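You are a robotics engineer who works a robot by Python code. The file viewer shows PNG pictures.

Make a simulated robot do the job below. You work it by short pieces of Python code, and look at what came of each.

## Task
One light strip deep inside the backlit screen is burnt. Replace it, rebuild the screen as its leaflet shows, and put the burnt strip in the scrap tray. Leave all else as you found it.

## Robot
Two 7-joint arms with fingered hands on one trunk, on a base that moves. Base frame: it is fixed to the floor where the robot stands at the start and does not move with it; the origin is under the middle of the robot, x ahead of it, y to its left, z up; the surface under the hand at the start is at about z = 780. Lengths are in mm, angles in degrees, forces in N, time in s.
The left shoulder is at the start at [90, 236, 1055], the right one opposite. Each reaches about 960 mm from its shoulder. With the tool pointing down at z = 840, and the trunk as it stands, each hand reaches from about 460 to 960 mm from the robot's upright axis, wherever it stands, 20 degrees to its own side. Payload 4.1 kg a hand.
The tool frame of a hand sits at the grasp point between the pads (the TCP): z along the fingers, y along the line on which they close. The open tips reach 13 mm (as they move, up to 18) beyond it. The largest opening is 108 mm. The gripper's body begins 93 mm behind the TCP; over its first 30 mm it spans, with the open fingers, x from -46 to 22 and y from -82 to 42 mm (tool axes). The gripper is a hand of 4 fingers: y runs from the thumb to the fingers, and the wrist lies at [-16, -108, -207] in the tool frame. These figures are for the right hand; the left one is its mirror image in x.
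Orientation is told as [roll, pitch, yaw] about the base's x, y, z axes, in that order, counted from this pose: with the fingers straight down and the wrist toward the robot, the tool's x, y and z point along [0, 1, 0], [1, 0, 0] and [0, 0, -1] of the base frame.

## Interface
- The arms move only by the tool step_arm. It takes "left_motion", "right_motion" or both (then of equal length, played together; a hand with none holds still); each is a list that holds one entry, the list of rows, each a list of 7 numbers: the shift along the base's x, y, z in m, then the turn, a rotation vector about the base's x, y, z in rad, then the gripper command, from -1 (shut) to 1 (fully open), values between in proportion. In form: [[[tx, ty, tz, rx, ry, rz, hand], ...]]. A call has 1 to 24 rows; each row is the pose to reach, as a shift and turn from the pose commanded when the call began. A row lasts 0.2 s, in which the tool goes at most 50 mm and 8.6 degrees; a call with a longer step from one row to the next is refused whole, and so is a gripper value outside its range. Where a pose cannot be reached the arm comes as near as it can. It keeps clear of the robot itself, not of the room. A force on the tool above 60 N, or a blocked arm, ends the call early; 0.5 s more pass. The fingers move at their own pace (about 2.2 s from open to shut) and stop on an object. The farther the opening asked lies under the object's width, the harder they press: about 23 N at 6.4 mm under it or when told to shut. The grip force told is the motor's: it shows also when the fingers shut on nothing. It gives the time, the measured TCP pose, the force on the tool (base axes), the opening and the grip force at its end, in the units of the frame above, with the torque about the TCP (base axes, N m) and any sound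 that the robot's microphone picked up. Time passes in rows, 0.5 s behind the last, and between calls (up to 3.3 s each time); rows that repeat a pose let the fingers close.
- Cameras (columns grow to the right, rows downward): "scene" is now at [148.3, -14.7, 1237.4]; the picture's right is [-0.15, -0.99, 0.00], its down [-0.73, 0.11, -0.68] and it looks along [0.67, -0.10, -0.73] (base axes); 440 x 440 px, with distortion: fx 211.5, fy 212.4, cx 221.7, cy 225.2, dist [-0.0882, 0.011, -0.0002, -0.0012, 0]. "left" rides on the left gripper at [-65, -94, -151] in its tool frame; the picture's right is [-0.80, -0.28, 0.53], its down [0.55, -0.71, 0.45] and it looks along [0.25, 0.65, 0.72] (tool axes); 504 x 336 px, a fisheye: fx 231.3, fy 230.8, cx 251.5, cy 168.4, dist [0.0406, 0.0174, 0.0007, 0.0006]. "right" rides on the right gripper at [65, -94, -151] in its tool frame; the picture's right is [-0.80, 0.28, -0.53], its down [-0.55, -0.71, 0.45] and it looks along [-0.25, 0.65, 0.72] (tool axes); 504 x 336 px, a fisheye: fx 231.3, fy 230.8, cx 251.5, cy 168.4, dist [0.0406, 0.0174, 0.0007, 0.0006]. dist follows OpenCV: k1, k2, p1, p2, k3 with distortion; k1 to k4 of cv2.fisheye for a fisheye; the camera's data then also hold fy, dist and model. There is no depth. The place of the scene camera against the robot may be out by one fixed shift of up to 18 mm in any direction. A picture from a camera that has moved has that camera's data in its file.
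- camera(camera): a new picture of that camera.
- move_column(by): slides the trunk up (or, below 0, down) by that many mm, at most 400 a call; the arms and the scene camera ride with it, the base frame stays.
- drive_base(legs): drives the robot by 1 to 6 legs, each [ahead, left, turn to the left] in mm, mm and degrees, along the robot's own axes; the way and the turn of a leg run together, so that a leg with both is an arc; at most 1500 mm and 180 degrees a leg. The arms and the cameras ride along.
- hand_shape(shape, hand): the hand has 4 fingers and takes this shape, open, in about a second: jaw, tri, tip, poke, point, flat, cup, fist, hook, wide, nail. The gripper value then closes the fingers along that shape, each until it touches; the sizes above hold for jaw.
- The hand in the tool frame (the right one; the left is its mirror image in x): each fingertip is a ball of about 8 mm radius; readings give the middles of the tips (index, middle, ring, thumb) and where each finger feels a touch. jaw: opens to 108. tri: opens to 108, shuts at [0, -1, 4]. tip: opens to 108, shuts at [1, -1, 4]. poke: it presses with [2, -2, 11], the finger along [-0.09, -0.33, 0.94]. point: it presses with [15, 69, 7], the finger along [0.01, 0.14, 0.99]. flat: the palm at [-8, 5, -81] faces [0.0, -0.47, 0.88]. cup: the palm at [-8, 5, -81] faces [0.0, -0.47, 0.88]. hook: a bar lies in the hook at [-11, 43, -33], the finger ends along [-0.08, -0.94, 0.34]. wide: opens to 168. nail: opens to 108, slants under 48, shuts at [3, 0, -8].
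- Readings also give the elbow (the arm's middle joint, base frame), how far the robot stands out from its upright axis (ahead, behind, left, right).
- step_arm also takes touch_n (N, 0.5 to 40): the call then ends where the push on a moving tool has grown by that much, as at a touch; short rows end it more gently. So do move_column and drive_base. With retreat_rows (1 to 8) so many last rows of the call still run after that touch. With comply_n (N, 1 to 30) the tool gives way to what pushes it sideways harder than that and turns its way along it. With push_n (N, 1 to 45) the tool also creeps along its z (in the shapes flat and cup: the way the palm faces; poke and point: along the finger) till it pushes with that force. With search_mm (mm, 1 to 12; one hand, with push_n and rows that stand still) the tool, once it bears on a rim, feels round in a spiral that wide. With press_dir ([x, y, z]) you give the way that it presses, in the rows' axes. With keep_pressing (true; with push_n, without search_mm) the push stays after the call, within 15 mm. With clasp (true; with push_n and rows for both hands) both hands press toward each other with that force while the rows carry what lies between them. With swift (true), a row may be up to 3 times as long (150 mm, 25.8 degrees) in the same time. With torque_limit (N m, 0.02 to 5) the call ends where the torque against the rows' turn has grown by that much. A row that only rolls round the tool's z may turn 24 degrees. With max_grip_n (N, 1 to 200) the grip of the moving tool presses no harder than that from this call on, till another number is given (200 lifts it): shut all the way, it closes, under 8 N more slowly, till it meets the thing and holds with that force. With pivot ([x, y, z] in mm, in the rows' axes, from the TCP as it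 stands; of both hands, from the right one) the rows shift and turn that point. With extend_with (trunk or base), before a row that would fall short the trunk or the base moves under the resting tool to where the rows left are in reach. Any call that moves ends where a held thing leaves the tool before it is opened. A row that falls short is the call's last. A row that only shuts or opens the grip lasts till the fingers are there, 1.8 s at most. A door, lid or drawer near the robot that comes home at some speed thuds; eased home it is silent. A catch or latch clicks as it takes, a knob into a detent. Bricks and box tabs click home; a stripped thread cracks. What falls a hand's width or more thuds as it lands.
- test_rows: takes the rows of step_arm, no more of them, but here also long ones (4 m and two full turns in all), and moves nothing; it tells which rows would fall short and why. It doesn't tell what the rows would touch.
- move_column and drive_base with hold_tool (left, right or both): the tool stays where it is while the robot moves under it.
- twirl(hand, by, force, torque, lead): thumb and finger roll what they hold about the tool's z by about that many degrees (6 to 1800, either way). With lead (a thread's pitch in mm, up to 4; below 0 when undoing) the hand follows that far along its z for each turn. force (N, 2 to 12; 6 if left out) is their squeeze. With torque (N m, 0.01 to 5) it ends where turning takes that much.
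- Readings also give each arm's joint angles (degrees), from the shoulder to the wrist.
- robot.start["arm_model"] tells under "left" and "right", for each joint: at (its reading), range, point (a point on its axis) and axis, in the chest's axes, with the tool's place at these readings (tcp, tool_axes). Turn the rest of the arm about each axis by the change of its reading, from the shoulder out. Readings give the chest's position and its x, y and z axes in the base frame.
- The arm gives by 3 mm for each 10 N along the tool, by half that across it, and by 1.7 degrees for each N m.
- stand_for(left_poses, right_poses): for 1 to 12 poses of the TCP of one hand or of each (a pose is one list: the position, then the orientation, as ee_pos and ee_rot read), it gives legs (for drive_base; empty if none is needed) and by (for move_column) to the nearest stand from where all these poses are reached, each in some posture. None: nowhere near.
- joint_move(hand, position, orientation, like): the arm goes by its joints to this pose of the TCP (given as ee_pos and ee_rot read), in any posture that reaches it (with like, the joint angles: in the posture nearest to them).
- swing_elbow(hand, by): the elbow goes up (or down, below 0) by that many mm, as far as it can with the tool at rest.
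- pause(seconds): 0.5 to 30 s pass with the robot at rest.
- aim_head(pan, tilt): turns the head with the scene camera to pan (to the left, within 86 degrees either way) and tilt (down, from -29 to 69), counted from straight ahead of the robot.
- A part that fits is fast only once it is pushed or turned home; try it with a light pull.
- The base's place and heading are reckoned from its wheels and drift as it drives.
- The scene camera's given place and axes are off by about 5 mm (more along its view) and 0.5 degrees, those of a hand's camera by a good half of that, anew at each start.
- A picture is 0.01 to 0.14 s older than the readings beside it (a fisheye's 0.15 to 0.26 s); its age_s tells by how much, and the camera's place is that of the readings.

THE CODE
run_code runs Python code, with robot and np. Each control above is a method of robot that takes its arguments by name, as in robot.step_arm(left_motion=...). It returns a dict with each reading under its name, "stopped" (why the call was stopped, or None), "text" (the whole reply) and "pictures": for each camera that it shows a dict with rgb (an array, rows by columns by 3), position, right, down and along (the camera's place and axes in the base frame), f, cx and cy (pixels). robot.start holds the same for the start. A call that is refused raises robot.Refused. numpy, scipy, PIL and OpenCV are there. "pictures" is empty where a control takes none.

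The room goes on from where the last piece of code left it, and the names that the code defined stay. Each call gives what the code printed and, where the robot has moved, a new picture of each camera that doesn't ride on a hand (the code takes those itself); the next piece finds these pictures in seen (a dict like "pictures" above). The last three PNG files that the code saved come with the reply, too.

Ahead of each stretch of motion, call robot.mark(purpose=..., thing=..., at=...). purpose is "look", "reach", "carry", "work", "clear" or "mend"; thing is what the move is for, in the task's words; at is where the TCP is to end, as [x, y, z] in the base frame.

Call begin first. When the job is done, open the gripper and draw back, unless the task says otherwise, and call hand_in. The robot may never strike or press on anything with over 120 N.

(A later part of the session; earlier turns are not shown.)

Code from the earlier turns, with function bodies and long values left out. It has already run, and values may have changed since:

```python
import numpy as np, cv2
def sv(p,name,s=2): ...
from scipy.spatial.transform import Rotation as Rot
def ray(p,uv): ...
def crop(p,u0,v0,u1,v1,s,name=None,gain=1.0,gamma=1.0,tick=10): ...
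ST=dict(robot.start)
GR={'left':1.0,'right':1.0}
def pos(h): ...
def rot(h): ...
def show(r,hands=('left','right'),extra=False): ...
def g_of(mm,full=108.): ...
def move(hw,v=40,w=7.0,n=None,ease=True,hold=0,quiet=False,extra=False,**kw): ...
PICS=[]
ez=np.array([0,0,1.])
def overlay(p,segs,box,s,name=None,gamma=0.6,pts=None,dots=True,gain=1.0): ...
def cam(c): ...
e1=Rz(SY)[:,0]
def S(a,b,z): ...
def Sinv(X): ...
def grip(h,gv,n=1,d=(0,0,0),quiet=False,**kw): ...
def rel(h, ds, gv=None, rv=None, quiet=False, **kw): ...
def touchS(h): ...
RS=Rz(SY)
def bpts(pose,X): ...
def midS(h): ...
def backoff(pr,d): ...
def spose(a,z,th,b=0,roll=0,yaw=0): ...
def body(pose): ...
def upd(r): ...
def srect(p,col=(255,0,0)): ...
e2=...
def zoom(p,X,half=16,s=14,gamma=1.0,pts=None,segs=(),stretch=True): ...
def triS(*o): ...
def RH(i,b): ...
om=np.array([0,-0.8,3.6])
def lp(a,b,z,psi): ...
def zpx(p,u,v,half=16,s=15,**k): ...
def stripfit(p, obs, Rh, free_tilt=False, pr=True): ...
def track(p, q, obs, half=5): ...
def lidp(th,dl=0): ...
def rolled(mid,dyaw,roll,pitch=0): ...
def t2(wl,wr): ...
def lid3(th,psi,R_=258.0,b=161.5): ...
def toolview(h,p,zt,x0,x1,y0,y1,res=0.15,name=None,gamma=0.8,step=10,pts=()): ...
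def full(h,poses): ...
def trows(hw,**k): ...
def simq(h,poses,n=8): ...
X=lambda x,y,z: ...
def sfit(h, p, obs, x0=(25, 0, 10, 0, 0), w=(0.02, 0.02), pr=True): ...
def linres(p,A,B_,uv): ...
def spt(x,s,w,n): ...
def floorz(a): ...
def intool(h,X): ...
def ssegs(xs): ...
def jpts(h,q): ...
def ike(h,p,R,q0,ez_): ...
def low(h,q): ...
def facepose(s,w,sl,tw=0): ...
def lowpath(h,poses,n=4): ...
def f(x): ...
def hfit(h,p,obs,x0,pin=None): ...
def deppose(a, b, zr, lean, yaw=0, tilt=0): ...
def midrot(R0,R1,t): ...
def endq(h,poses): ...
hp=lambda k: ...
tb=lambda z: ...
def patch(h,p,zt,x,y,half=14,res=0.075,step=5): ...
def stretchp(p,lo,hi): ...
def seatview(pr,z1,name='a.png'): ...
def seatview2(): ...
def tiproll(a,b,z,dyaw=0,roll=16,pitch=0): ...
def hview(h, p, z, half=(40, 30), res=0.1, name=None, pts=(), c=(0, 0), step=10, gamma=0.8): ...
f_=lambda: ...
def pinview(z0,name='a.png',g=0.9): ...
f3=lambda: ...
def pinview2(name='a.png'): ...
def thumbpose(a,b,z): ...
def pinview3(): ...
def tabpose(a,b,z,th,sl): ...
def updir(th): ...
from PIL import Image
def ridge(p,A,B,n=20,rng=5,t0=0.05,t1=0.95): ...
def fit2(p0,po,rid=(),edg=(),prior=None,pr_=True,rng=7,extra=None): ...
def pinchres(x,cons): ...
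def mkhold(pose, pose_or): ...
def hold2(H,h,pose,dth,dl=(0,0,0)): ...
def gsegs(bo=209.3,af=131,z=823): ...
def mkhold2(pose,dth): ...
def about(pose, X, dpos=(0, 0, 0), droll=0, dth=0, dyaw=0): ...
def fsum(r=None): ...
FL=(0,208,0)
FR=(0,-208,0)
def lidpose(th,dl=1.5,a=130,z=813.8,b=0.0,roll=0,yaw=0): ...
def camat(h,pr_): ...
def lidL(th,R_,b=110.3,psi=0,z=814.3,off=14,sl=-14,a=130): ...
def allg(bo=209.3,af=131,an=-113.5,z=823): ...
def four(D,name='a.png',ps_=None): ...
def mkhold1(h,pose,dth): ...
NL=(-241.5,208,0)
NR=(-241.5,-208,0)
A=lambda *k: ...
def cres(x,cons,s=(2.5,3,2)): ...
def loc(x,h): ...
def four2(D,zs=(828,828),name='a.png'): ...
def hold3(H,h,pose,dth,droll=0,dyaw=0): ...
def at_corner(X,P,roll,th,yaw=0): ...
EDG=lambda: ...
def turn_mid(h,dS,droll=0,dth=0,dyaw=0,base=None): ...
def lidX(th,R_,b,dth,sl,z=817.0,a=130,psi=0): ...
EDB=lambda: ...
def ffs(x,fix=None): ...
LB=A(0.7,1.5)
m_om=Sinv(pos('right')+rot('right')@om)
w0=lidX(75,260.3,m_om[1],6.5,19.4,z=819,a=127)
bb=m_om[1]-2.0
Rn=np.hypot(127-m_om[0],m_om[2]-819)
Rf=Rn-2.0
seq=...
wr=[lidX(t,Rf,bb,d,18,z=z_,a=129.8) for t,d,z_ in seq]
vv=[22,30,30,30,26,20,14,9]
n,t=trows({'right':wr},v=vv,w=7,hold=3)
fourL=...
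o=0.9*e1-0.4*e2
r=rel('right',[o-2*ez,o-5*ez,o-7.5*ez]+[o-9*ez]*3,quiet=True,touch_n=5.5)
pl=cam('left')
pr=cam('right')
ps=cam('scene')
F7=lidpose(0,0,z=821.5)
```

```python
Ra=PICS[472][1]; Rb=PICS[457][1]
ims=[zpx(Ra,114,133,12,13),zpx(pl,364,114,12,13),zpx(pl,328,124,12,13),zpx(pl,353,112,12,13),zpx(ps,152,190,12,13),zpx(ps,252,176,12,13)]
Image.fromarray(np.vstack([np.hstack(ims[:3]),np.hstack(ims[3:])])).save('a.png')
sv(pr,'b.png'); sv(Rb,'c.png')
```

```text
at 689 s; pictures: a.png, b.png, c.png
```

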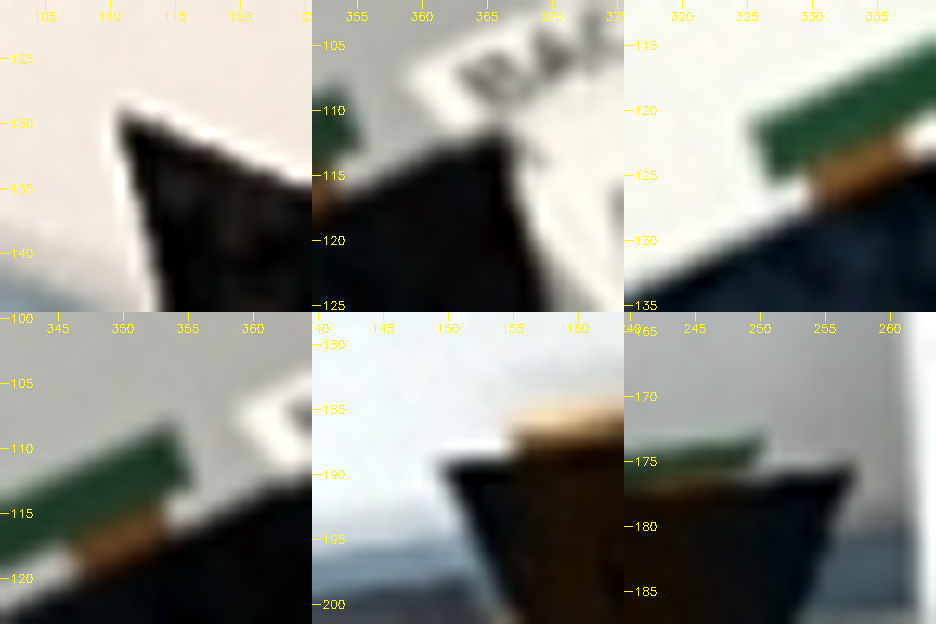

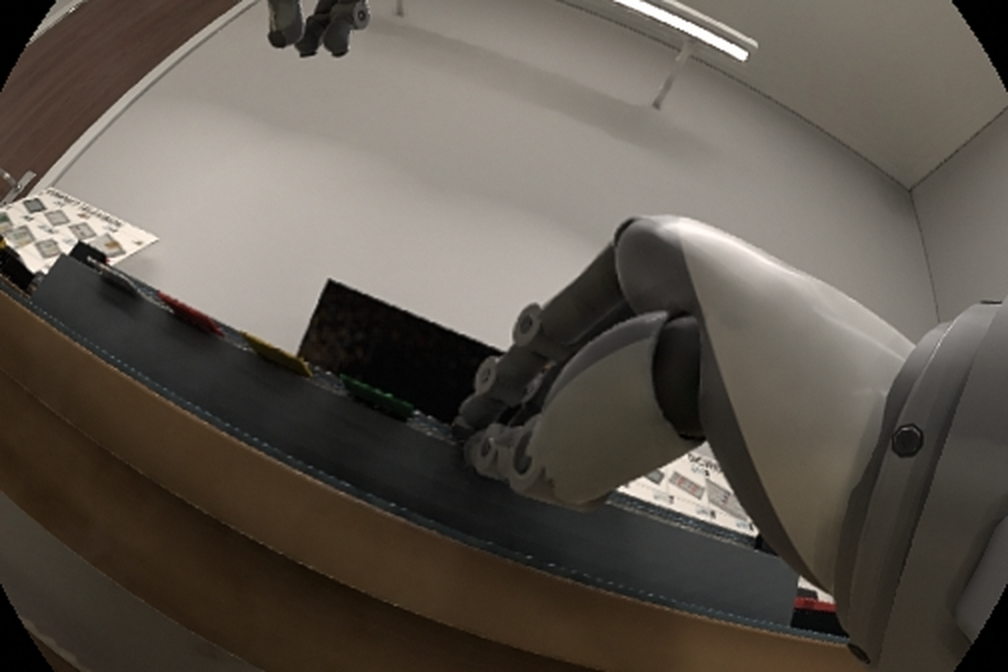

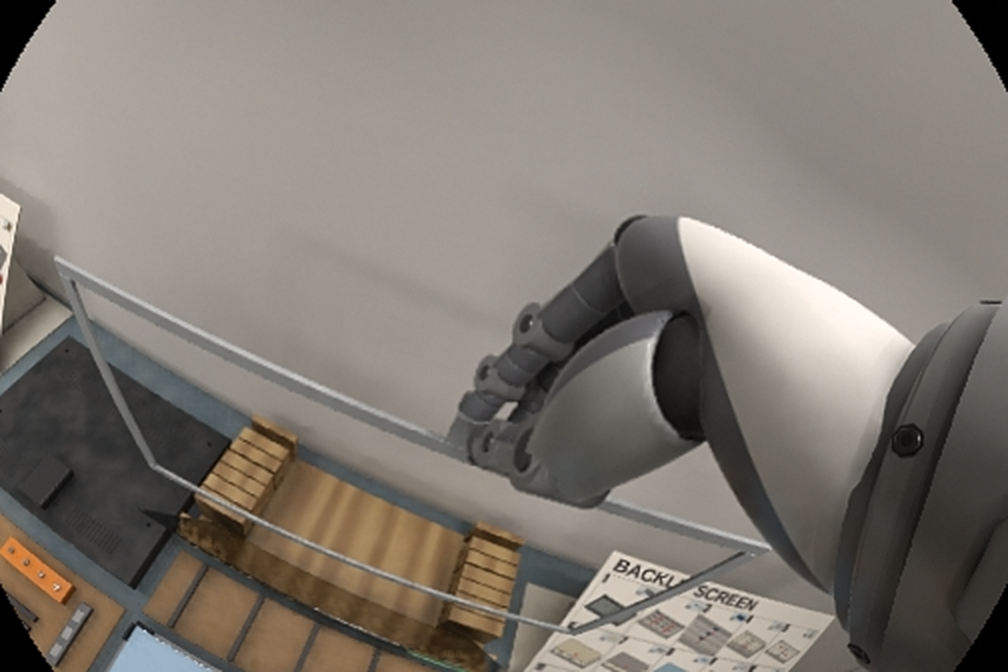

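```python
print('NL',triS((Ra,(110.4,128.7)),(ps,(149.2,189)),(pr,(164.3,139.3)),(Rb,(70,254.5))))
print('NR',triS((pl,A(366.3,111.2)+LB),(ps,(257.4,175.2))))
print('PCB L',triS((pl,A(325.2,120.8)+LB),(Rb,(205.5,325.5))),'PCB R',triS((pl,A(353.6,107.6)+LB),(ps,(250.6,172.8))))
po=[(Ra,NL,A(110.4,128.7)),(ps,NL,A(149.2,189)),(pr,NL,A(164.3,139.3)),(Rb,NL,A(70,254.5)),(pl,NR,A(366.3,111.2)+LB),(ps,NR,A(257.4,175.2))]
C0=fit2(A(314,2,793,0,68.5,0),po,edg=[(Ra,NL,(-241.5,20,0),{}),(Ra,NL,(-110,208,0),{}),(Rb,(-241.5,130,0),(-241.5,-60,0),{})],prior=[3,10,3,1,3,1])
print(Sinv(bpts(C0,[NL,NR,(-227,100,0),(-256,-104,0)])).round(1))
R_,t_=body(C0)
def onplane(p,uv,pose,z=0):
    R_,t_=body(pose); o=R_.T@(p['position']-t_); v=R_.T@ray(p,np.array(uv,float))[0]; return o+v*(z-o[2])/v[2]
print([onplane(pl,A(*uv)+LB,C0).round(1).tolist() for uv in ((325.2,120.8),(327,126),(353.6,107.6),(355.7,113),(366.3,111.2))])
overlay(Rb,srect(C0),(50,230,300,336),4,'a.png')
```

```text
NL (array([ 225. ,  206.6, 1013.9]), [2.0, 1.1, 0.5, 3.5])
NR (array([ 229.8, -209.8, 1012.1]), [0.7, 0.7])
PCB L (array([ 219.4,  -87.9, 1033.8]), [1.2, 1.2]) PCB R (array([ 219.3, -175.6, 1034.3]), [0.0, 0.0])
pose [313.7   0.6 788.4   0.2  68.5   0.2] pts [[0.3, 0.5], [0.1, 0.2], [-0.3, -0.0], [-2.2, -0.4], [-0.1, -0.2], [0.2, 0.6]] edges [(10, -0.1), (10, -0.1), (10, 0.1)]
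[[ 224.2  207.4 1013.8]
 [ 225.9 -208.6 1012.3]
 [ 230.    99.5  999.9]
 [ 220.2 -104.6 1026.2]]
[[-263.7, -85.3, 0.0], [-248.9, -85.2, 0.0], [-264.8, -174.1, 0.0], [-248.8, -175.3, 0.0], [-241.0, -208.1, 0.0]]
at 689 s; pictures: a.png
```

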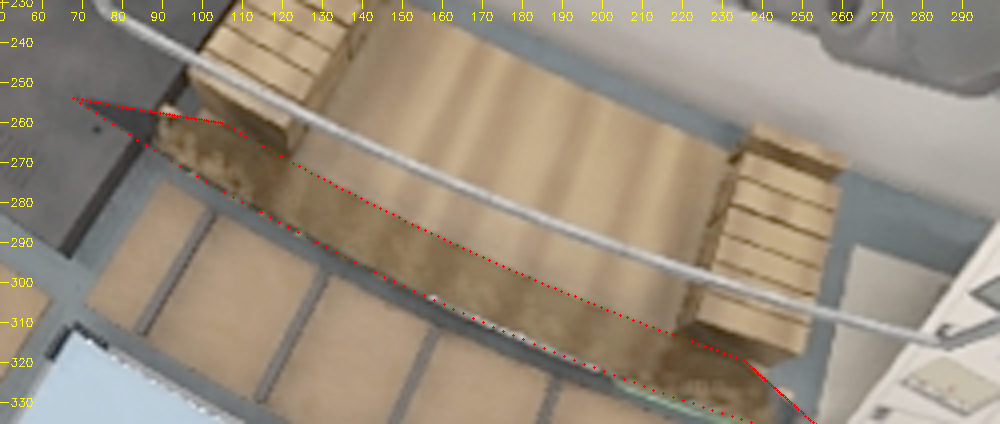

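```python
THING='LCD'
C0=A(313.7,0.3,788.4,0,68.5,0)
pr0=(pos('right'),rot('right'))
robot.mark(purpose='clear',thing='mid frame',at=list(backoff(pr0,32)[0]))
r=grip('right',g_of(17),n=1,quiet=True); print(r['right_opening'],fsum(),midS('right'),r.get('right_touch'))
pr0=(pos('right'),rot('right'))
tR=Sinv(bpts(C0,(-257.3,-103,0))); tL=Sinv(bpts(C0,(-228,100,0))); u=updir(68.5); print(tR,tL)
wr=[backoff(pr0,14),backoff(pr0,32),tabpose(-168,-56,878,28,16),tabpose(-80,-75,1005,52,14),tabpose(90,-96,1082,67,14),tabpose(186,tR[1],1080,69,14),tabpose(*(tR+30*u),68.5,14),tabpose(*tR,68.5,14)]
wl=[tabpose(-180,122,952,38.5,-14),tabpose(-172,121,957,39.5,-14),tabpose(-140,119,975,43,-14),tabpose(-50,114,1020,54,-14),tabpose(105,105,1066,67,-14),tabpose(192,tL[1],1062,69,-14),tabpose(*(tL+36*u),68.5,-14),tabpose(*tL,68.5,-14)]
vv=[14,22,36,44,44,36,22,13]
n,t=trows({'left':wl,'right':wr},v=vv,w=7.5,hold=2); print(n,t)
if n<=24 and t==['every row is in reach']:
    robot.mark(purpose='reach',thing='LCD',at=list(wr[-1][0]))
    r=move({'left':wl,'right':wr},v=vv,w=7.5,hold=2); print(midS('right'),r.get('right_touch'),midS('left'),r.get('left_touch'))
    pl=cam('left'); pr=cam('right'); ps=cam('scene')
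    overlay(pr,srect(C0),(164,150,344,270),5,'a.png',gamma=0.8); overlay(pl,srect(C0),(160,150,340,270),5,'b.png',gamma=0.8); crop(ps,140,200,300,320,6,'c.png')
```

```text
17.7 {'L': [0.2, 0.3, 0.1], 'R': [-0.5, 0.1, 0.9], 'sum': [-0.3, 0.4, 1.0]} [-127.84  -39.19  821.94] None
[ 219.4 -102.7 1027.8] [ 230.14  100.3  1000.54]
22 ['every row is in reach']
t 696.0 stopped: None
  left [819.7, 68.6, 1004.4] [-14.3, -21.4, 3.5] F [-0.7, 0.1, 0.2] T [0.02, 0.02, 0.01] open 18.8 gf 0.0
  right [822.2, -138.5, 1032.5] [14.2, -21.5, 3.2] F [0.7, -0.5, 0.5] T [0.0, -0.02, -0.01] open 17.2 gf 0.1
  * left_mean force : [-0.1, -0.13, 0.0]
  * right_mean force : [-0.05, -0.06, 0.05]
  * left joints allow a turn about the tool's z of : [110.0, -120.0]
  * right joints allow a turn about the tool's z of : [140.0, -100.0]
  * stops so far : 1
[ 221.8  -103.66 1028.55] None [ 231.39  101.72 1000.57] None
at 696 s; pictures: scene, a.png, b.png, c.png
```

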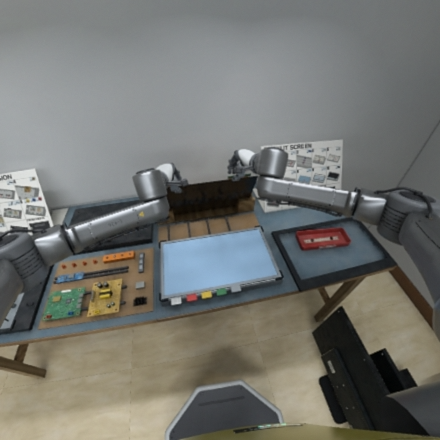

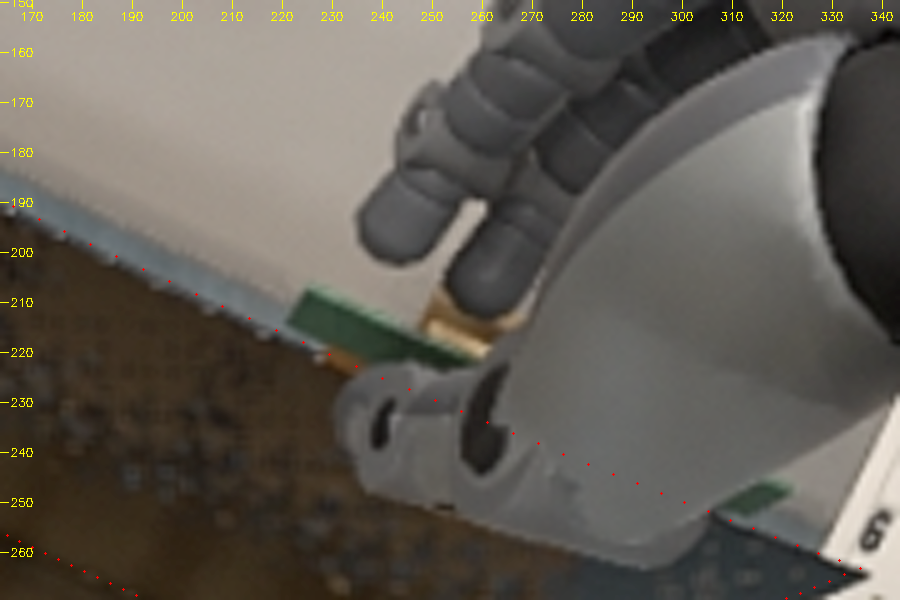

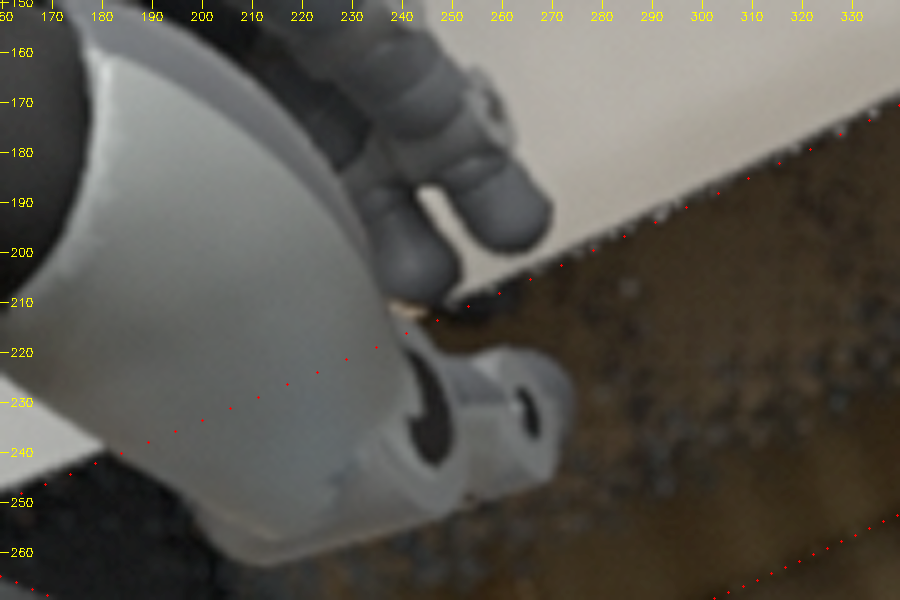

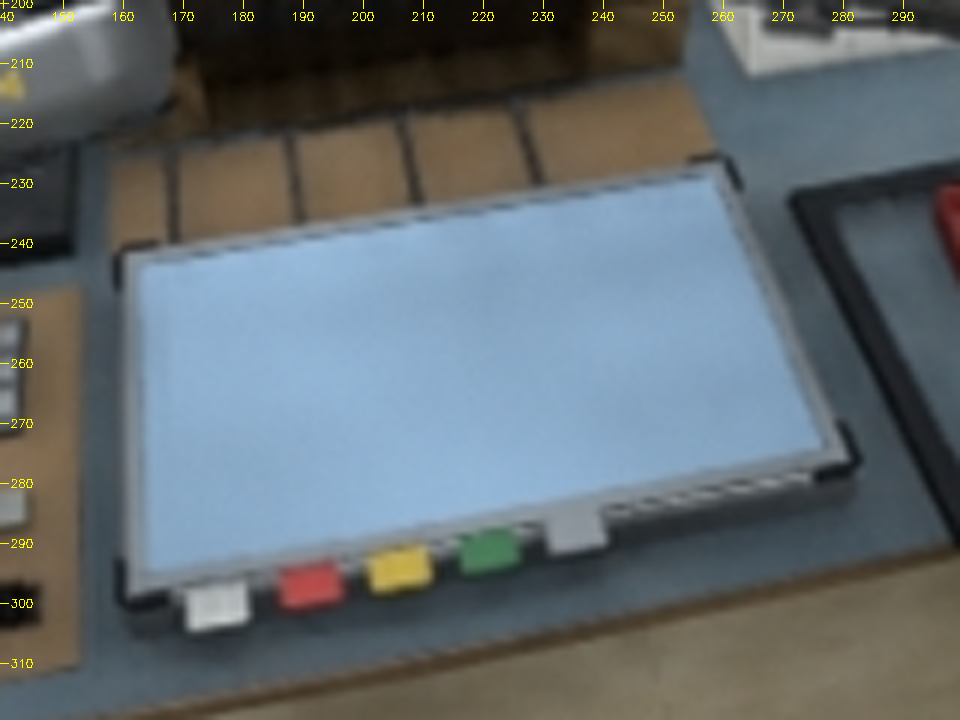

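```python
dl=RS@A(-0.8,-0.8,0); dr=RS@A(-1.5,0.5,-2.0)
mk=lambda d,gs:[[[*[float(k)/1000 for k in d],0,0,0,float(g)] for g in gs]]
r=upd(robot.step_arm(left_motion=mk(dl,[GR['left'],-1,-1]),right_motion=mk(dr,[GR['right'],-1,-1]),max_grip_n=200)); GR['left']=GR['right']=-1; show(r)
for h in ('left','right'): print(h,midS(h),loc(C0,h),touchS(h))
pl=cam('left'); pr=cam('right')
overlay(pr,srect(C0),(0,60,404,336),2.5,'a.png',gamma=0.8); overlay(pl,srect(C0),(100,60,504,336),2.5,'b.png',gamma=0.8)
```

```text
t 698.1 stopped: None
  left [819.0, 67.6, 1004.9] [-14.3, -21.4, 3.5] F [0.2, 1.1, 0.0] T [-0.04, -0.03, -0.02] open 0.0 gf 23.4
  right [820.6, -138.1, 1029.9] [14.2, -21.6, 3.3] F [1.3, -0.4, 0.0] T [-0.01, -0.04, 0.0] open 0.3 gf 22.6
  * left_mean force : [-0.13, 0.78, -0.03]
  * left_touch : [[-6.9, -1.4, 4.6], [7.0, -2.4, 2.9], None, [-0.3, -2.9, 3.4]]
  * right_mean force : [0.51, -0.82, 0.01]
  * right_touch : [[9.0, -1.1, 4.0], [-10.1, -0.4, 4.1], None, [0.3, -2.1, 3.0]]
  * left joints allow a turn about the tool's z of : [110.0, -120.0]
  * right joints allow a turn about the tool's z of : [140.0, -100.0]
  * stops so far : 1
left [ 228.03  100.08 1000.99] [-229.2   99.8   -1.8] [[229.8, 93.6, 1001.8], [229.5, 107.5, 999.8], None, [228.5, 100.3, 1000.8]]
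right [ 218.76 -103.02 1026.21] [-256.1 -103.3   -1.2] [[219.0, -94.3, 1027.9], [221.4, -112.8, 1023.8], None, [218.5, -103.0, 1026.5]]
at 698 s; pictures: scene, a.png, b.png
```

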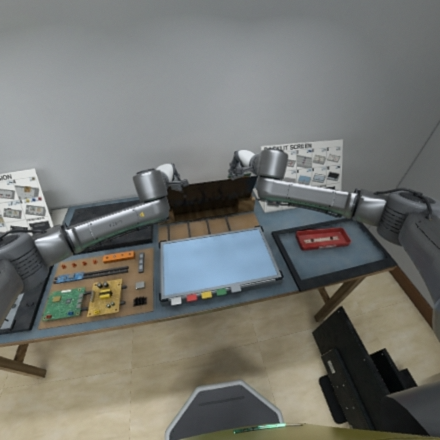

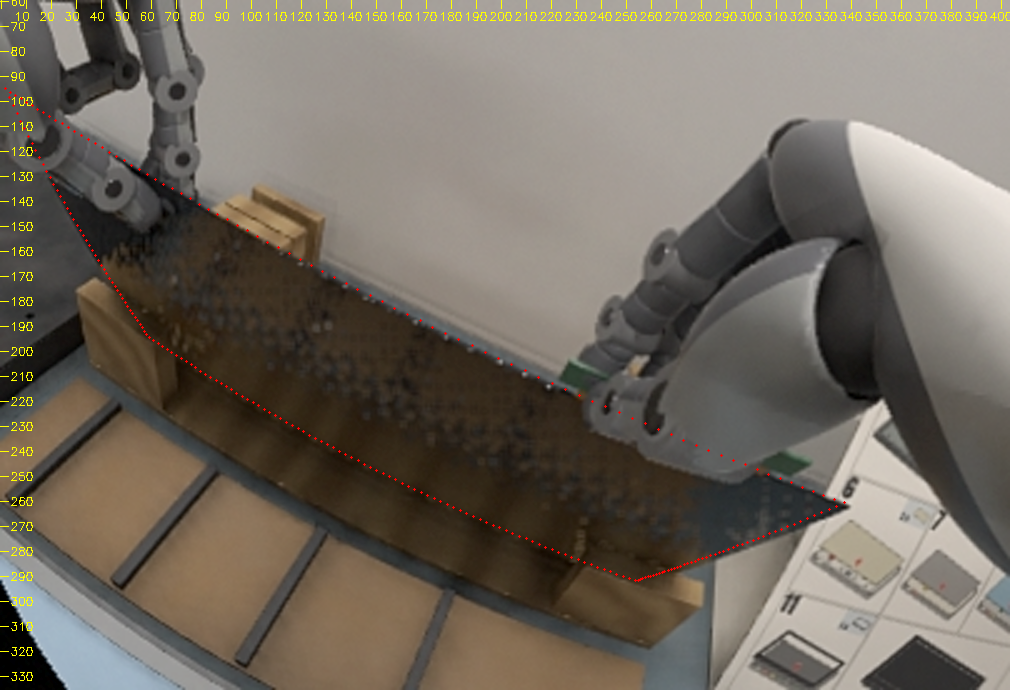

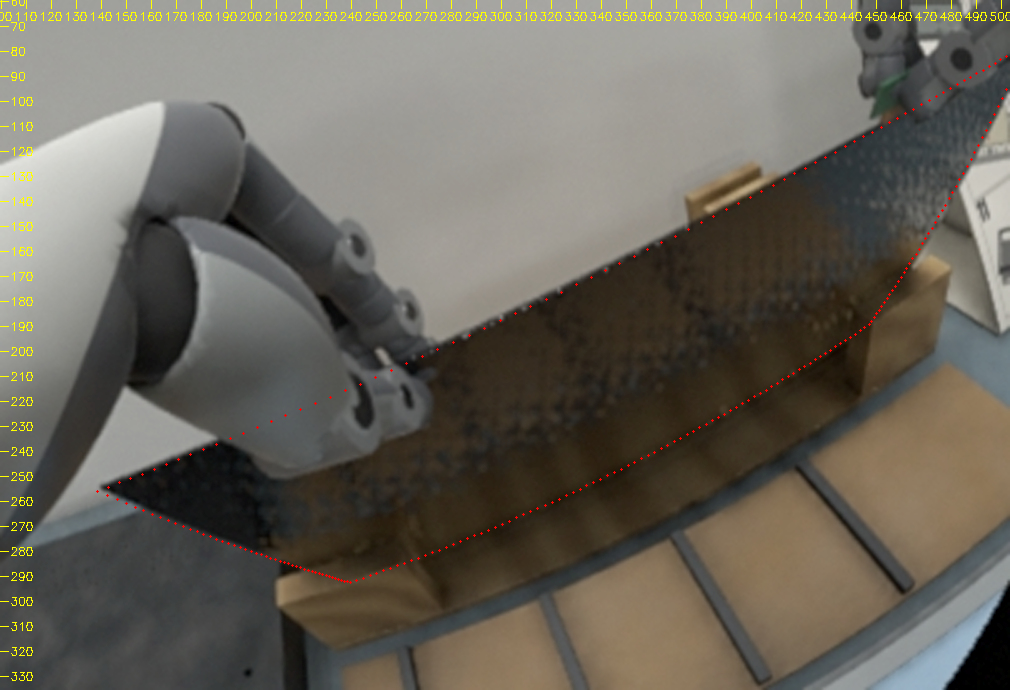

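```python
HC=mkhold2(C0,0); print({h:HC[h][0].round(1) for h in HC})
pth=[(spose(313,790,75,b=0.3),2),(spose(309,797,81,b=0.3),6),(spose(303,830,84,b=0.3),9),(spose(298,874,84.5,b=0),10),(spose(265,886,84.5,b=0),10.5),(spose(200,878,84,b=-2,roll=-0.6),12),(spose(145,860,84,b=-4,roll=-1.2),13),(spose(120,848,84,b=-4.5,roll=-1.3),13.5)]
hw={h:[hold2(HC,h,p,d) for p,d in pth] for h in HC}; vv=[16,18,24,26,26,28,24,16]
n,t=trows(hw,v=vv,w=5,hold=3); print(n,t,simq('left',hw['left'])[-1])
if n<=24 and t==['every row is in reach']:
    robot.mark(purpose='carry',thing='LCD',at=list(hw['right'][-1][0]))
    r=move(hw,v=vv,w=5,hold=3); print(fsum(),touchS('left'),touchS('right'))
    pl=cam('left'); pr=cam('right'); ps=cam('scene'); C1=np.array(pth[-1][0],float)
    overlay(pl,srect(C1),(100,60,504,336),2.5,'a.png',gamma=0.9)
    overlay(pr,srect(C1),(0,60,404,336),2.5,'b.png',gamma=0.9)
    overlay(ps,srect(C1),(120,150,320,320),5,'c.png',gamma=0.9)
```

```text
{'left': array([-228.6,  100.2,    0.7]), 'right': array([-255.8, -103.4,   -0.1])}
19 ['every row is in reach'] ([59.0, 46.0, -69.0, 117.0, 13.0, -72.0, 98.0], np.float64(0.0))
t 702.4 stopped: None
  left [686.2, 59.2, 1077.0] [-15.5, -19.5, 3.9] F [0.2, 0.0, -2.3] T [0.01, 0.03, 0.05] open 0.0 gf 23.8
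  right [693.1, -147.2, 1109.0] [12.5, -19.5, 3.7] F [-1.0, -0.6, -1.5] T [0.04, 0.04, 0.04] open 0.3 gf 23.0
  * left_mean force : [-0.49, -1.0, -1.53]
  * left_touch : [[-9.1, -1.2, 3.2], [10.1, -2.3, 2.1], None, [-0.9, -2.7, 3.7]]
  * right_mean force : [0.05, 0.93, -1.74]
  * right_touch : [[9.5, 0.0, 3.6], [-8.4, -1.4, 3.0], None, [0.9, -1.8, 3.9]]
  * left joints allow a turn about the tool's z of : [360.0, -80.0]
  * right joints allow a turn about the tool's z of : [100.0, -360.0]
  * stops so far : 1
{'L': [-0.5, -1.0, -1.5], 'R': [0.1, 0.9, -1.7], 'sum': [-0.4, -0.0, -3.3]} [[96.1, 91.3, 1076.0], [96.3, 110.1, 1071.8], None, [95.6, 99.1, 1073.0]] [[92.0, -95.4, 1107.6], [91.9, -113.0, 1104.1], None, [91.1, -103.8, 1105.0]]
at 702 s; pictures: scene, a.png, b.png, c.png
```

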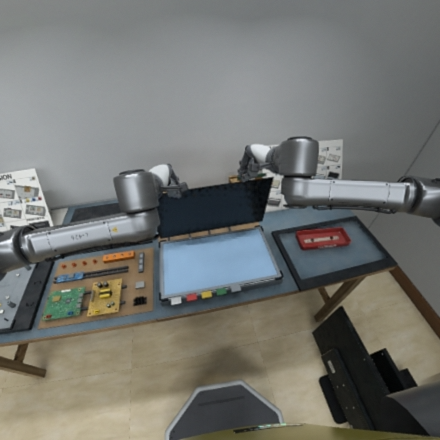

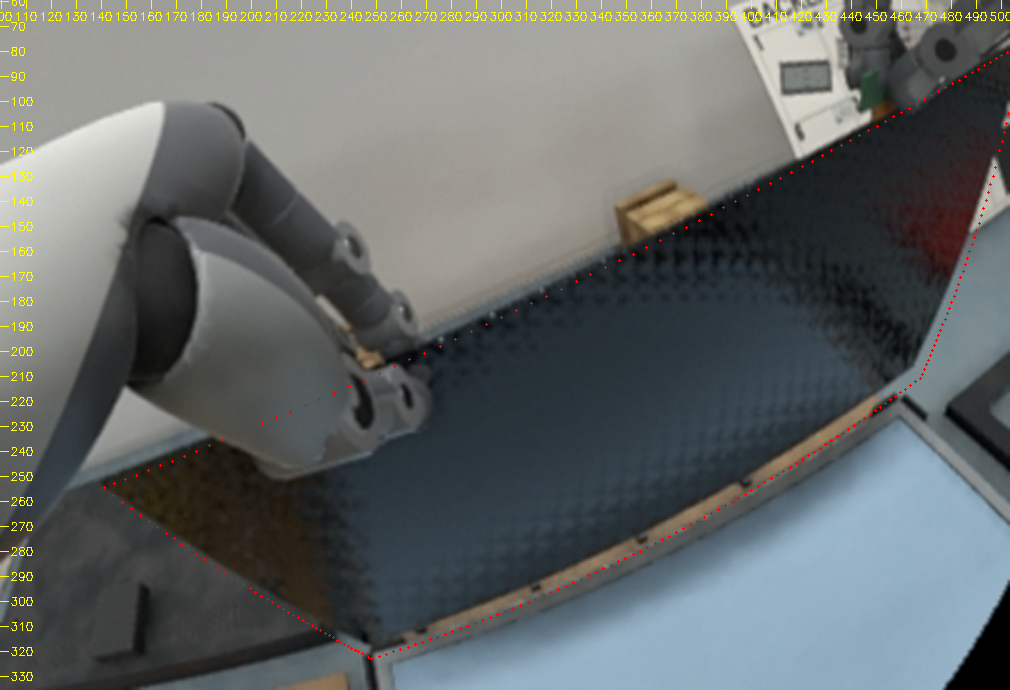

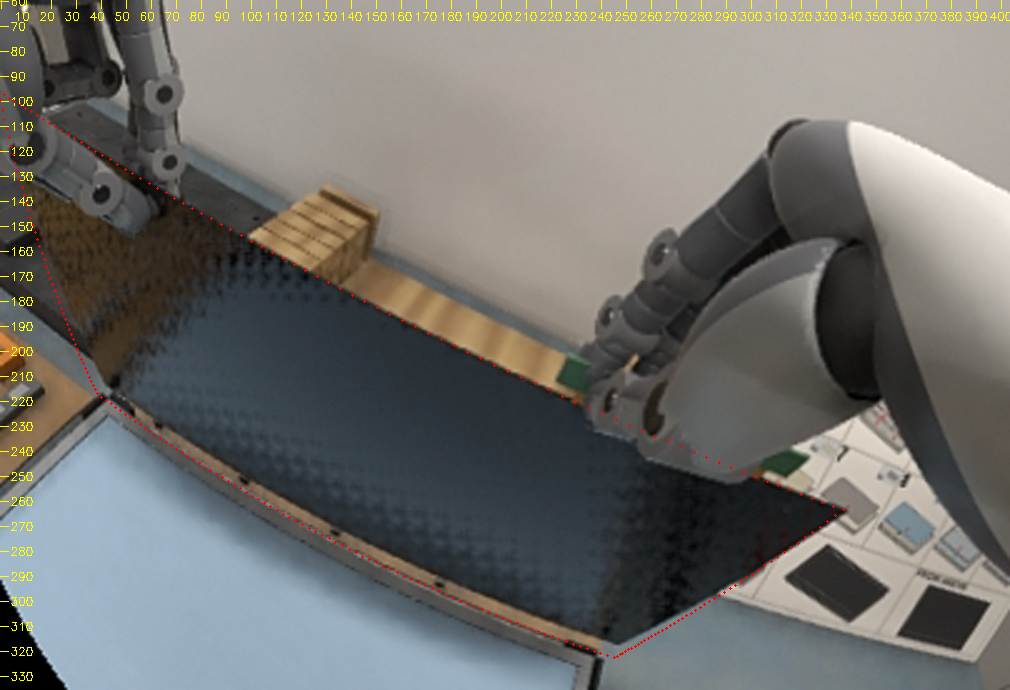

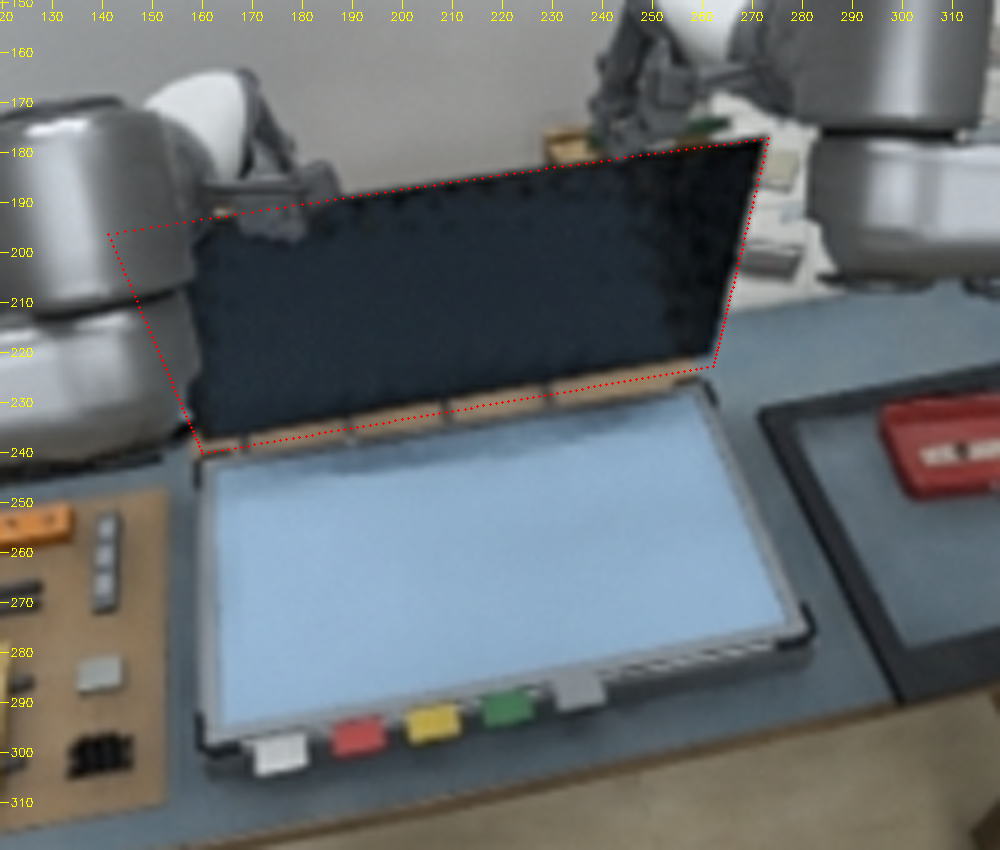

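```python
pl=cam('left'); pr=cam('right'); ps=cam('scene')
po=[(pl,NL,A(141,253.5)),(pl,FR,A(464.7,205.5)),(pr,NR,A(338.5,264)),(pr,FR,A(247.5,317)),(ps,NR,A(272.7,176.7)),(ps,FR,A(261.5,220.3))]
EDC=lambda:[(pl,(0,170,0),(0,-170,0),{}),(pr,(0,150,0),(0,-170,0),{}),(pl,NR,FR,dict(t0=0.3,t1=0.9)),(pr,NR,FR,dict(t0=0.1,t1=0.9)),(pl,(-241.5,70,0),(-241.5,-60,0),{}),(pr,(-241.5,40,0),(-241.5,-60,0),{}),(pl,NL,FL,dict(t0=0.05,t1=0.5)),(pr,NL,FL,dict(t0=0.85,t1=0.97,n=4))]
CC={'left':A(-229,100,-1),'right':A(-256,-103.3,-1)}
C1f=fit2(A(130,-4.5,849,-1.3,81.6,0),po,edg=EDC(),extra=lambda x:cres(x,CC)); print(loc(C1f,'left'),loc(C1f,'right'),Sinv(bpts(C1f,[FL,FR])).round(1))
four2(C1f,(830,835))
```

```text
pose [128.9  -5.5 851.5  -1.1  81.7   0.2] pts [[-0.6, -0.3], [-0.4, 0.8], [1.1, -1.0], [-0.1, 0.4], [1.2, -0.1], [0.3, 0.3]] edges [(10, 0.2), (9, -0.2), (10, -0.1), (10, 0.1), (10, 1.5), (10, -0.8), (10, 0.0), (4, -0.1)]
[-226.1  101.4   -1.1] [-254.6 -103.5   -1.9] [[ 128.   202.4  847.5]
 [ 129.7 -213.5  855.4]]
at 702 s; pictures: a.png
```

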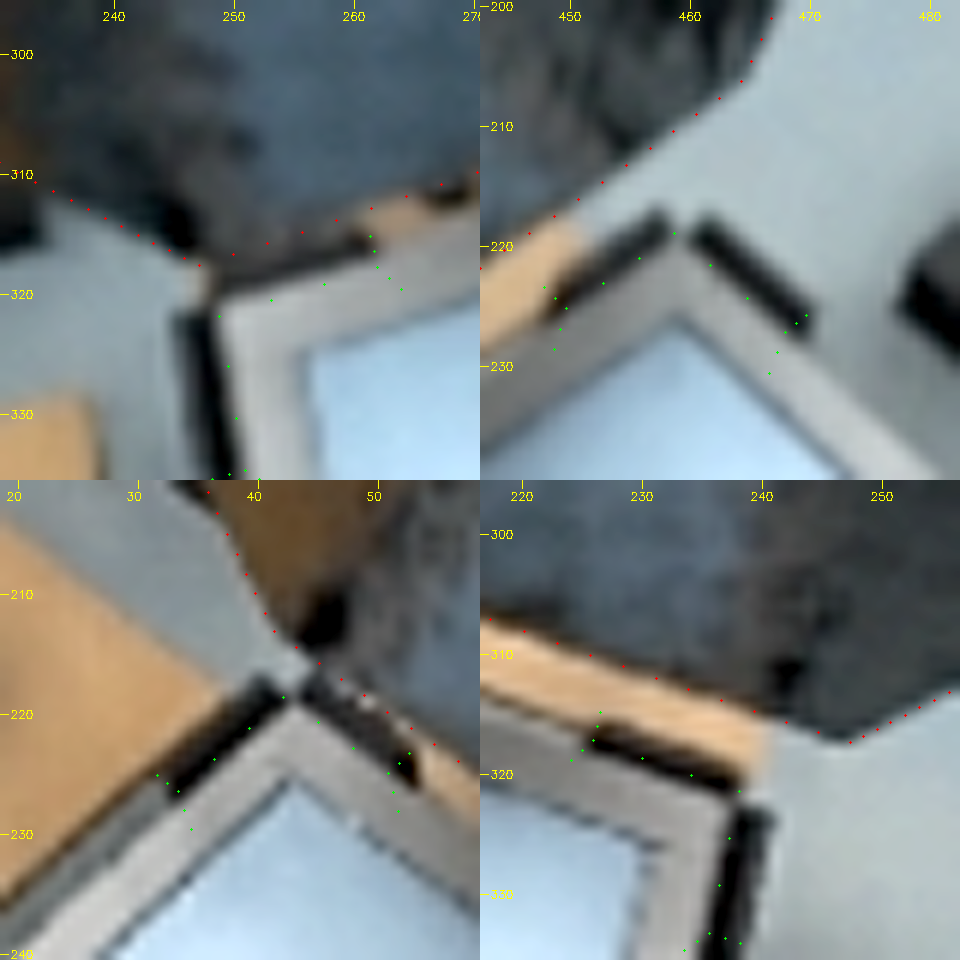

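```python
C1g=C1f.copy(); C1g[2]-=1.5
HC=mkhold2(C1g,11.2); print({h:HC[h][0].round(1) for h in HC})
pth=[A(123,-2,839,-0.6,81.7,0.1),A(120,0,830,-0.2,81.7,0),A(120,0,826.3,-0.1,81.7,0)]
hw={h:[hold2(HC,h,p,11.2) for p in pth] for h in HC}; vv=[7,6,4]
print(trows(hw,v=vv,w=1))
robot.mark(purpose='carry',thing='LCD',at=list(hw['right'][-1][0]))
r=move(hw,v=vv,w=1,hold=3); print(fsum())
pl=cam('left'); pr=cam('right'); ps=cam('scene')
C2f=fit2(pth[-1]+A(0,0,1.5,0,0,0),[],edg=EDC(),extra=lambda x:cres(x,CC),prior=[10,10,10,3,5,3]); print(loc(C2f,'left'),loc(C2f,'right'),Sinv(bpts(C2f,[FL,FR])).round(1))
ims=[zoom(p,S(118,b,824),12,20,segs=gsegs()+srect(C2f),gamma=0.8) for p in (pl,pr) for b in (207,-207)]
Image.fromarray(np.vstack([np.hstack(ims[:2]),np.hstack(ims[2:])])).save('a.png')
```

```text
{'left': array([-227.6,  101.4,    1.7]), 'right': array([-256.3, -103.9,   -0.5])}
(6, ['every row is in reach'])
t 704.7 stopped: None
  left [676.5, 62.0, 1053.7] [-14.3, -19.5, 3.7] F [0.5, 1.4, -1.8] T [0.07, 0.07, 0.04] open 0.0 gf 23.5
  right [685.6, -145.7, 1083.1] [13.6, -19.7, 3.2] F [-0.7, -0.1, -1.8] T [-0.01, 0.02, 0.01] open 0.3 gf 23.5
  * left_mean force : [0.0, 0.4, -2.15]
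  * left_touch : [[-9.1, -1.8, 3.6], [8.6, -1.6, 2.8], None, [-1.5, -3.7, 3.7]]
  * right_mean force : [0.24, -0.82, -1.64]
  * right_touch : [[9.7, 0.6, 2.8], [-9.1, -0.9, 3.0], None, [0.6, -1.8, 4.7]]
  * left joints allow a turn about the tool's z of : [360.0, -80.0]
  * right joints allow a turn about the tool's z of : [100.0, -350.0]
  * stops so far : 1
{'L': [0.0, 0.4, -2.2], 'R': [0.2, -0.8, -1.6], 'sum': [0.2, -0.4, -3.8]}
pose [117.7   1.1 825.2  -0.3  82.3  -0.2] pts [] edges [(10, -0.2), (10, 0.1), (10, -0.1), (10, 0.1), (10, 0.0), (8, 0.1), (10, -0.1), (4, 0.4)]
[-227.6  100.9   -2.1] [-256.1 -105.2    0.3] [[ 118.3  209.1  824. ]
 [ 117.1 -206.9  826.3]]
at 705 s; pictures: scene, a.png
```

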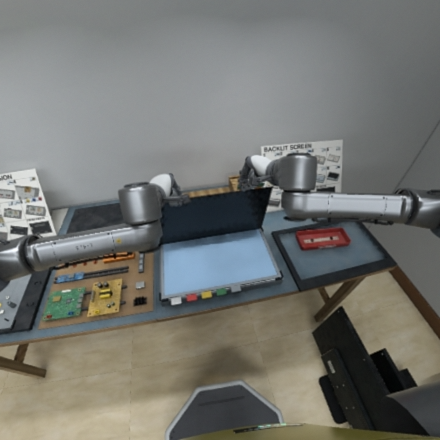

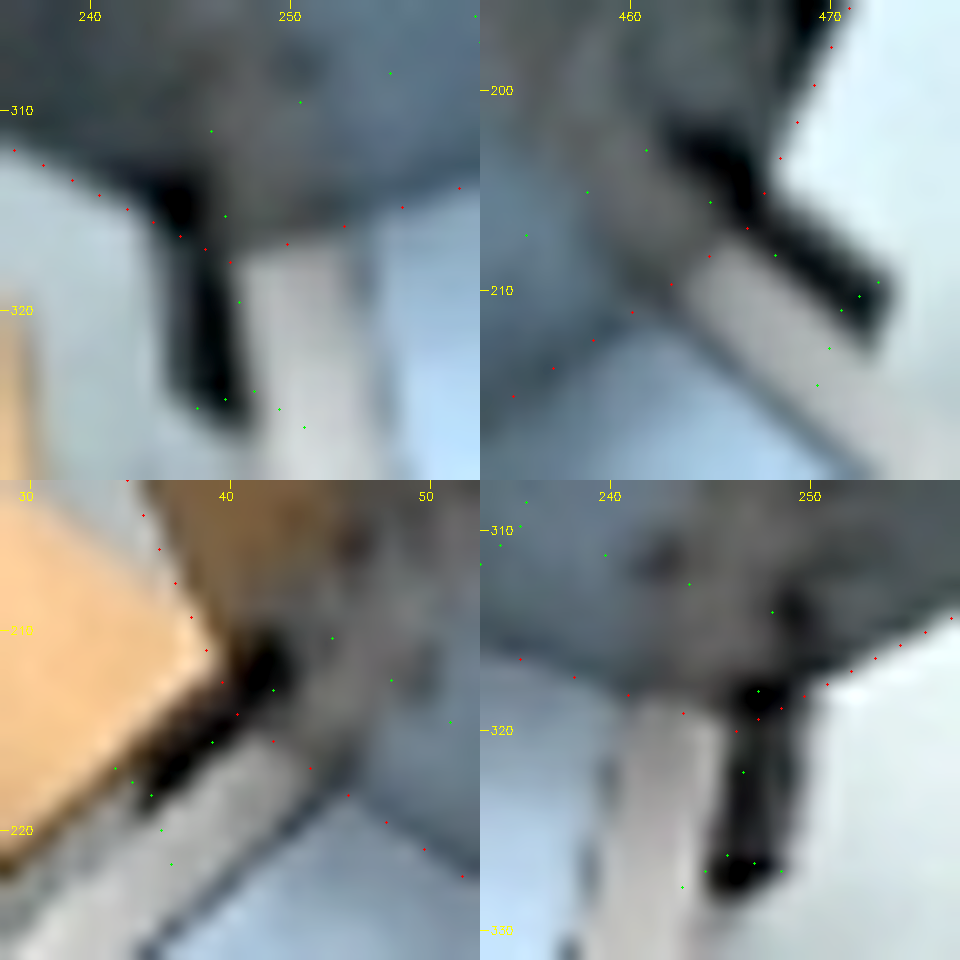

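```python
HC=mkhold2(C2f,11.8)
pth=[A(118.7,0.4,823.9,-0.1,82.3,-0.1),A(119.5,0.3,821.8,0,82.3,0)]
hw={h:[hold2(HC,h,p,11.8) for p in pth] for h in HC}
robot.mark(purpose='carry',thing='LCD',at=list(hw['right'][-1][0]))
r=move(hw,v=2,w=1,hold=3); print(fsum())
def contacts(pose):
    # loads at the two foot corners from the hands' forces (S axes)
    F=np.zeros(3); M=np.zeros(3); o=np.array(pose[:3],float)
    for h in ('left','right'):
        f=RS.T@np.array(ST.get(h+'_mean force',ST[h+'_force'])); F+=f; M+=np.cross(midS(h)-o,f)
    W=A(0,0,-3.5); cg=Sinv(bpts(pose,(-123,-3,0)))-o; F-=W; M-=np.cross(cg,W)
    return {'F':F.round(1).tolist(),'NL':round(F[2]/2+M[0]/416,1),'NR':round(F[2]/2-M[0]/416,1),'aL':round(F[0]/2-M[2]/416,1),'aR':round(F[0]/2+M[2]/416,1)}
print(contacts(pth[-1]))
pl=cam('left'); pr=cam('right'); ps=cam('scene')
C3f=fit2(pth[-1],[],edg=EDC(),extra=lambda x:cres(x,CC),prior=[10,10,10,3,5,3]); print(loc(C3f,'left'),loc(C3f,'right'),Sinv(bpts(C3f,[FL,FR])).round(1))
def four3(D,name='a.png',a=118):
    ims=[zoom(p,S(a,b,824),12,20,segs=gsegs()+srect(D),gamma=0.8) for p in (pl,pr) for b in (207,-207)]
    Image.fromarray(np.vstack([np.hstack(ims[:2]),np.hstack(ims[2:])])).save(name)
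four3(C3f)
```

```text
t 706.6 stopped: None
  left [679.4, 60.0, 1051.1] [-13.8, -19.5, 3.5] F [-0.5, 1.9, 0.9] T [-0.01, 0.07, 0.02] open 0.0 gf 23.1
  right [685.6, -146.7, 1078.3] [14.1, -19.6, 3.1] F [0.4, -4.0, 0.1] T [0.0, 0.03, -0.05] open 0.3 gf 23.0
  * left_mean force : [-0.87, 2.45, 0.93]
  * left_touch : [[-9.1, -1.2, 2.9], [8.5, -3.0, 2.6], None, [-1.3, -3.5, 3.2]]
  * right_mean force : [-0.05, -2.95, 0.28]
  * right_touch : [[9.2, 0.0, 3.1], [-8.8, -0.4, 2.4], None, [0.8, -3.0, 5.0]]
  * left joints allow a turn about the tool's z of : [360.0, -80.0]
  * right joints allow a turn about the tool's z of : [100.0, -350.0]
  * stops so far : 1
{'L': [-0.7, 2.5, 0.9], 'R': [-0.2, -2.9, 0.3], 'sum': [-0.9, -0.4, 1.2]}
{'F': [-0.9, -0.4, 4.7], 'NL': np.float64(2.9), 'NR': np.float64(1.8), 'aL': np.float64(-0.7), 'aR': np.float64(-0.3)}
pose [118.   -0.1 822.2   0.1  82.6  -0.2] pts [] edges [(10, -0.2), (10, 0.1), (10, -0.1), (10, 0.0), (10, 0.2), (7, -0.1), (10, -0.0), (4, 0.1)]
[-226.8  101.2   -0.9] [-255.2 -102.7   -1.3] [[ 118.9  207.9  822.6]
 [ 117.1 -208.1  821.8]]
at 707 s; pictures: scene, a.png
```

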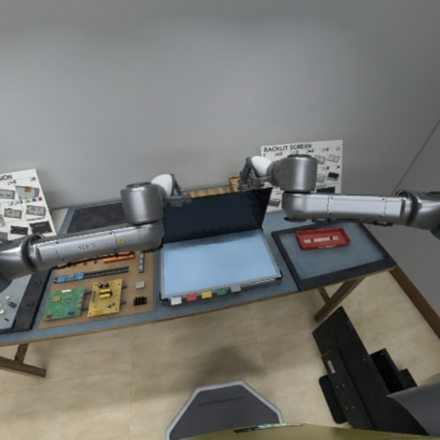

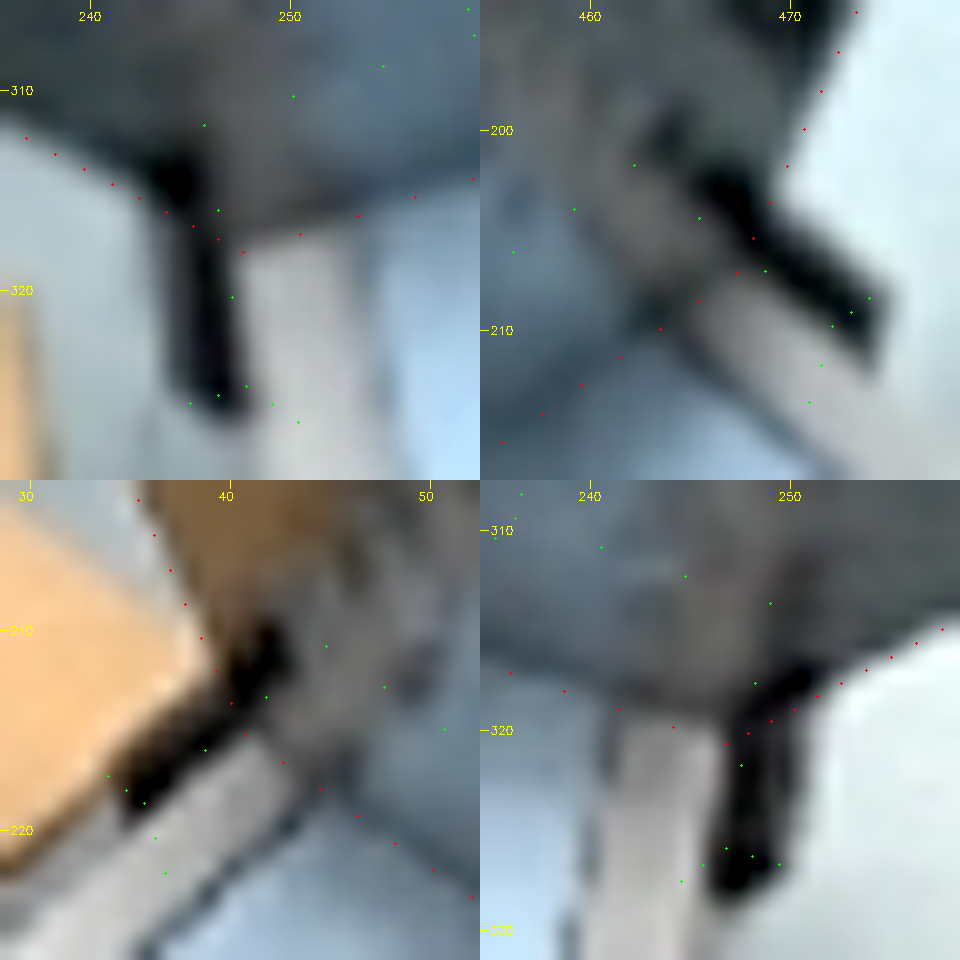

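```python
print({h:HC[h][0].round(1) for h in HC})
HC['left'][0][1]+=0.35; HC['right'][0][1]-=0.35
pth=[(lidpose(t,dl,a=a_,z=822.0,b=0.3),d) for t,dl,a_,d in ((78,0,119.3,9),(70,0,119.3,5),(62,0,119.3,2),(54,0,119.5,0),(46,0,120.3,0),(39,0,123,0),(33,0,126.5,0),(29,0,128.7,0))]
hw={h:[hold2(HC,h,p,d) for p,d in pth] for h in HC}; vv=[16,26,28,28,28,24,18,10]
n,t=trows(hw,v=vv,w=6,hold=3); print(n,t)
if n<=24 and t==['every row is in reach']:
    robot.mark(purpose='carry',thing='LCD',at=list(hw['right'][-1][0]))
    r=move(hw,v=vv,w=6,hold=3); print(fsum(),contacts(pth[-1][0]))
    for h in HC:
        m=midS(h); print(h,m.round(1),np.hypot(130-m[0],m[2]-822).round(1),np.degrees(np.arctan2(m[2]-822,130-m[0])).round(1))
    pl=cam('left'); pr=cam('right'); ps=cam('scene')
    four3(pth[-1][0],a=125); overlay(ps,[],(140,200,300,320),6,'c.png',gamma=0.9)
```

```text
{'left': array([-227.6,  100.9,    0.3]), 'right': array([-255.9, -105.4,    1.4])}
15 ['every row is in reach']
t 710.1 stopped: None
  left [513.3, 49.5, 934.5] [-14.8, -61.0, 4.2] F [-0.5, -2.1, 2.0] T [-0.05, -0.02, 0.01] open 0.0 gf 23.6
  right [505.4, -159.4, 950.5] [14.0, -61.0, 3.5] F [0.7, 2.3, -3.4] T [-0.01, -0.04, 0.0] open 0.3 gf 22.5
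  * left_mean force : [-0.14, -1.78, 1.74]
  * left_touch : [[-8.9, -2.0, 3.1], [7.9, -2.0, 3.4], None, [-0.8, -3.5, 1.6]]
  * right_mean force : [-0.02, 1.79, -2.79]
  * right_touch : [[9.9, -1.9, 4.1], [-9.3, -1.3, 4.2], None, [0.6, -3.7, 3.3]]
  * left joints allow a turn about the tool's z of : [230.0, -130.0]
  * right joints allow a turn about the tool's z of : [150.0, -300.0]
  * stops so far : 1
{'L': [-0.2, -1.8, 1.7], 'R': [0.1, 1.8, -2.8], 'sum': [-0.2, 0.0, -1.0]} {'F': [-0.2, 0.0, 2.4], 'NL': np.float64(2.3), 'NR': np.float64(0.2), 'aL': np.float64(-0.1), 'aR': np.float64(-0.1)}
left [-75.5 100.  930.5] 232.4 27.8
right [ -95.3 -105.3  946.1] 257.2 28.9
at 710 s; pictures: scene, a.png, c.png
```

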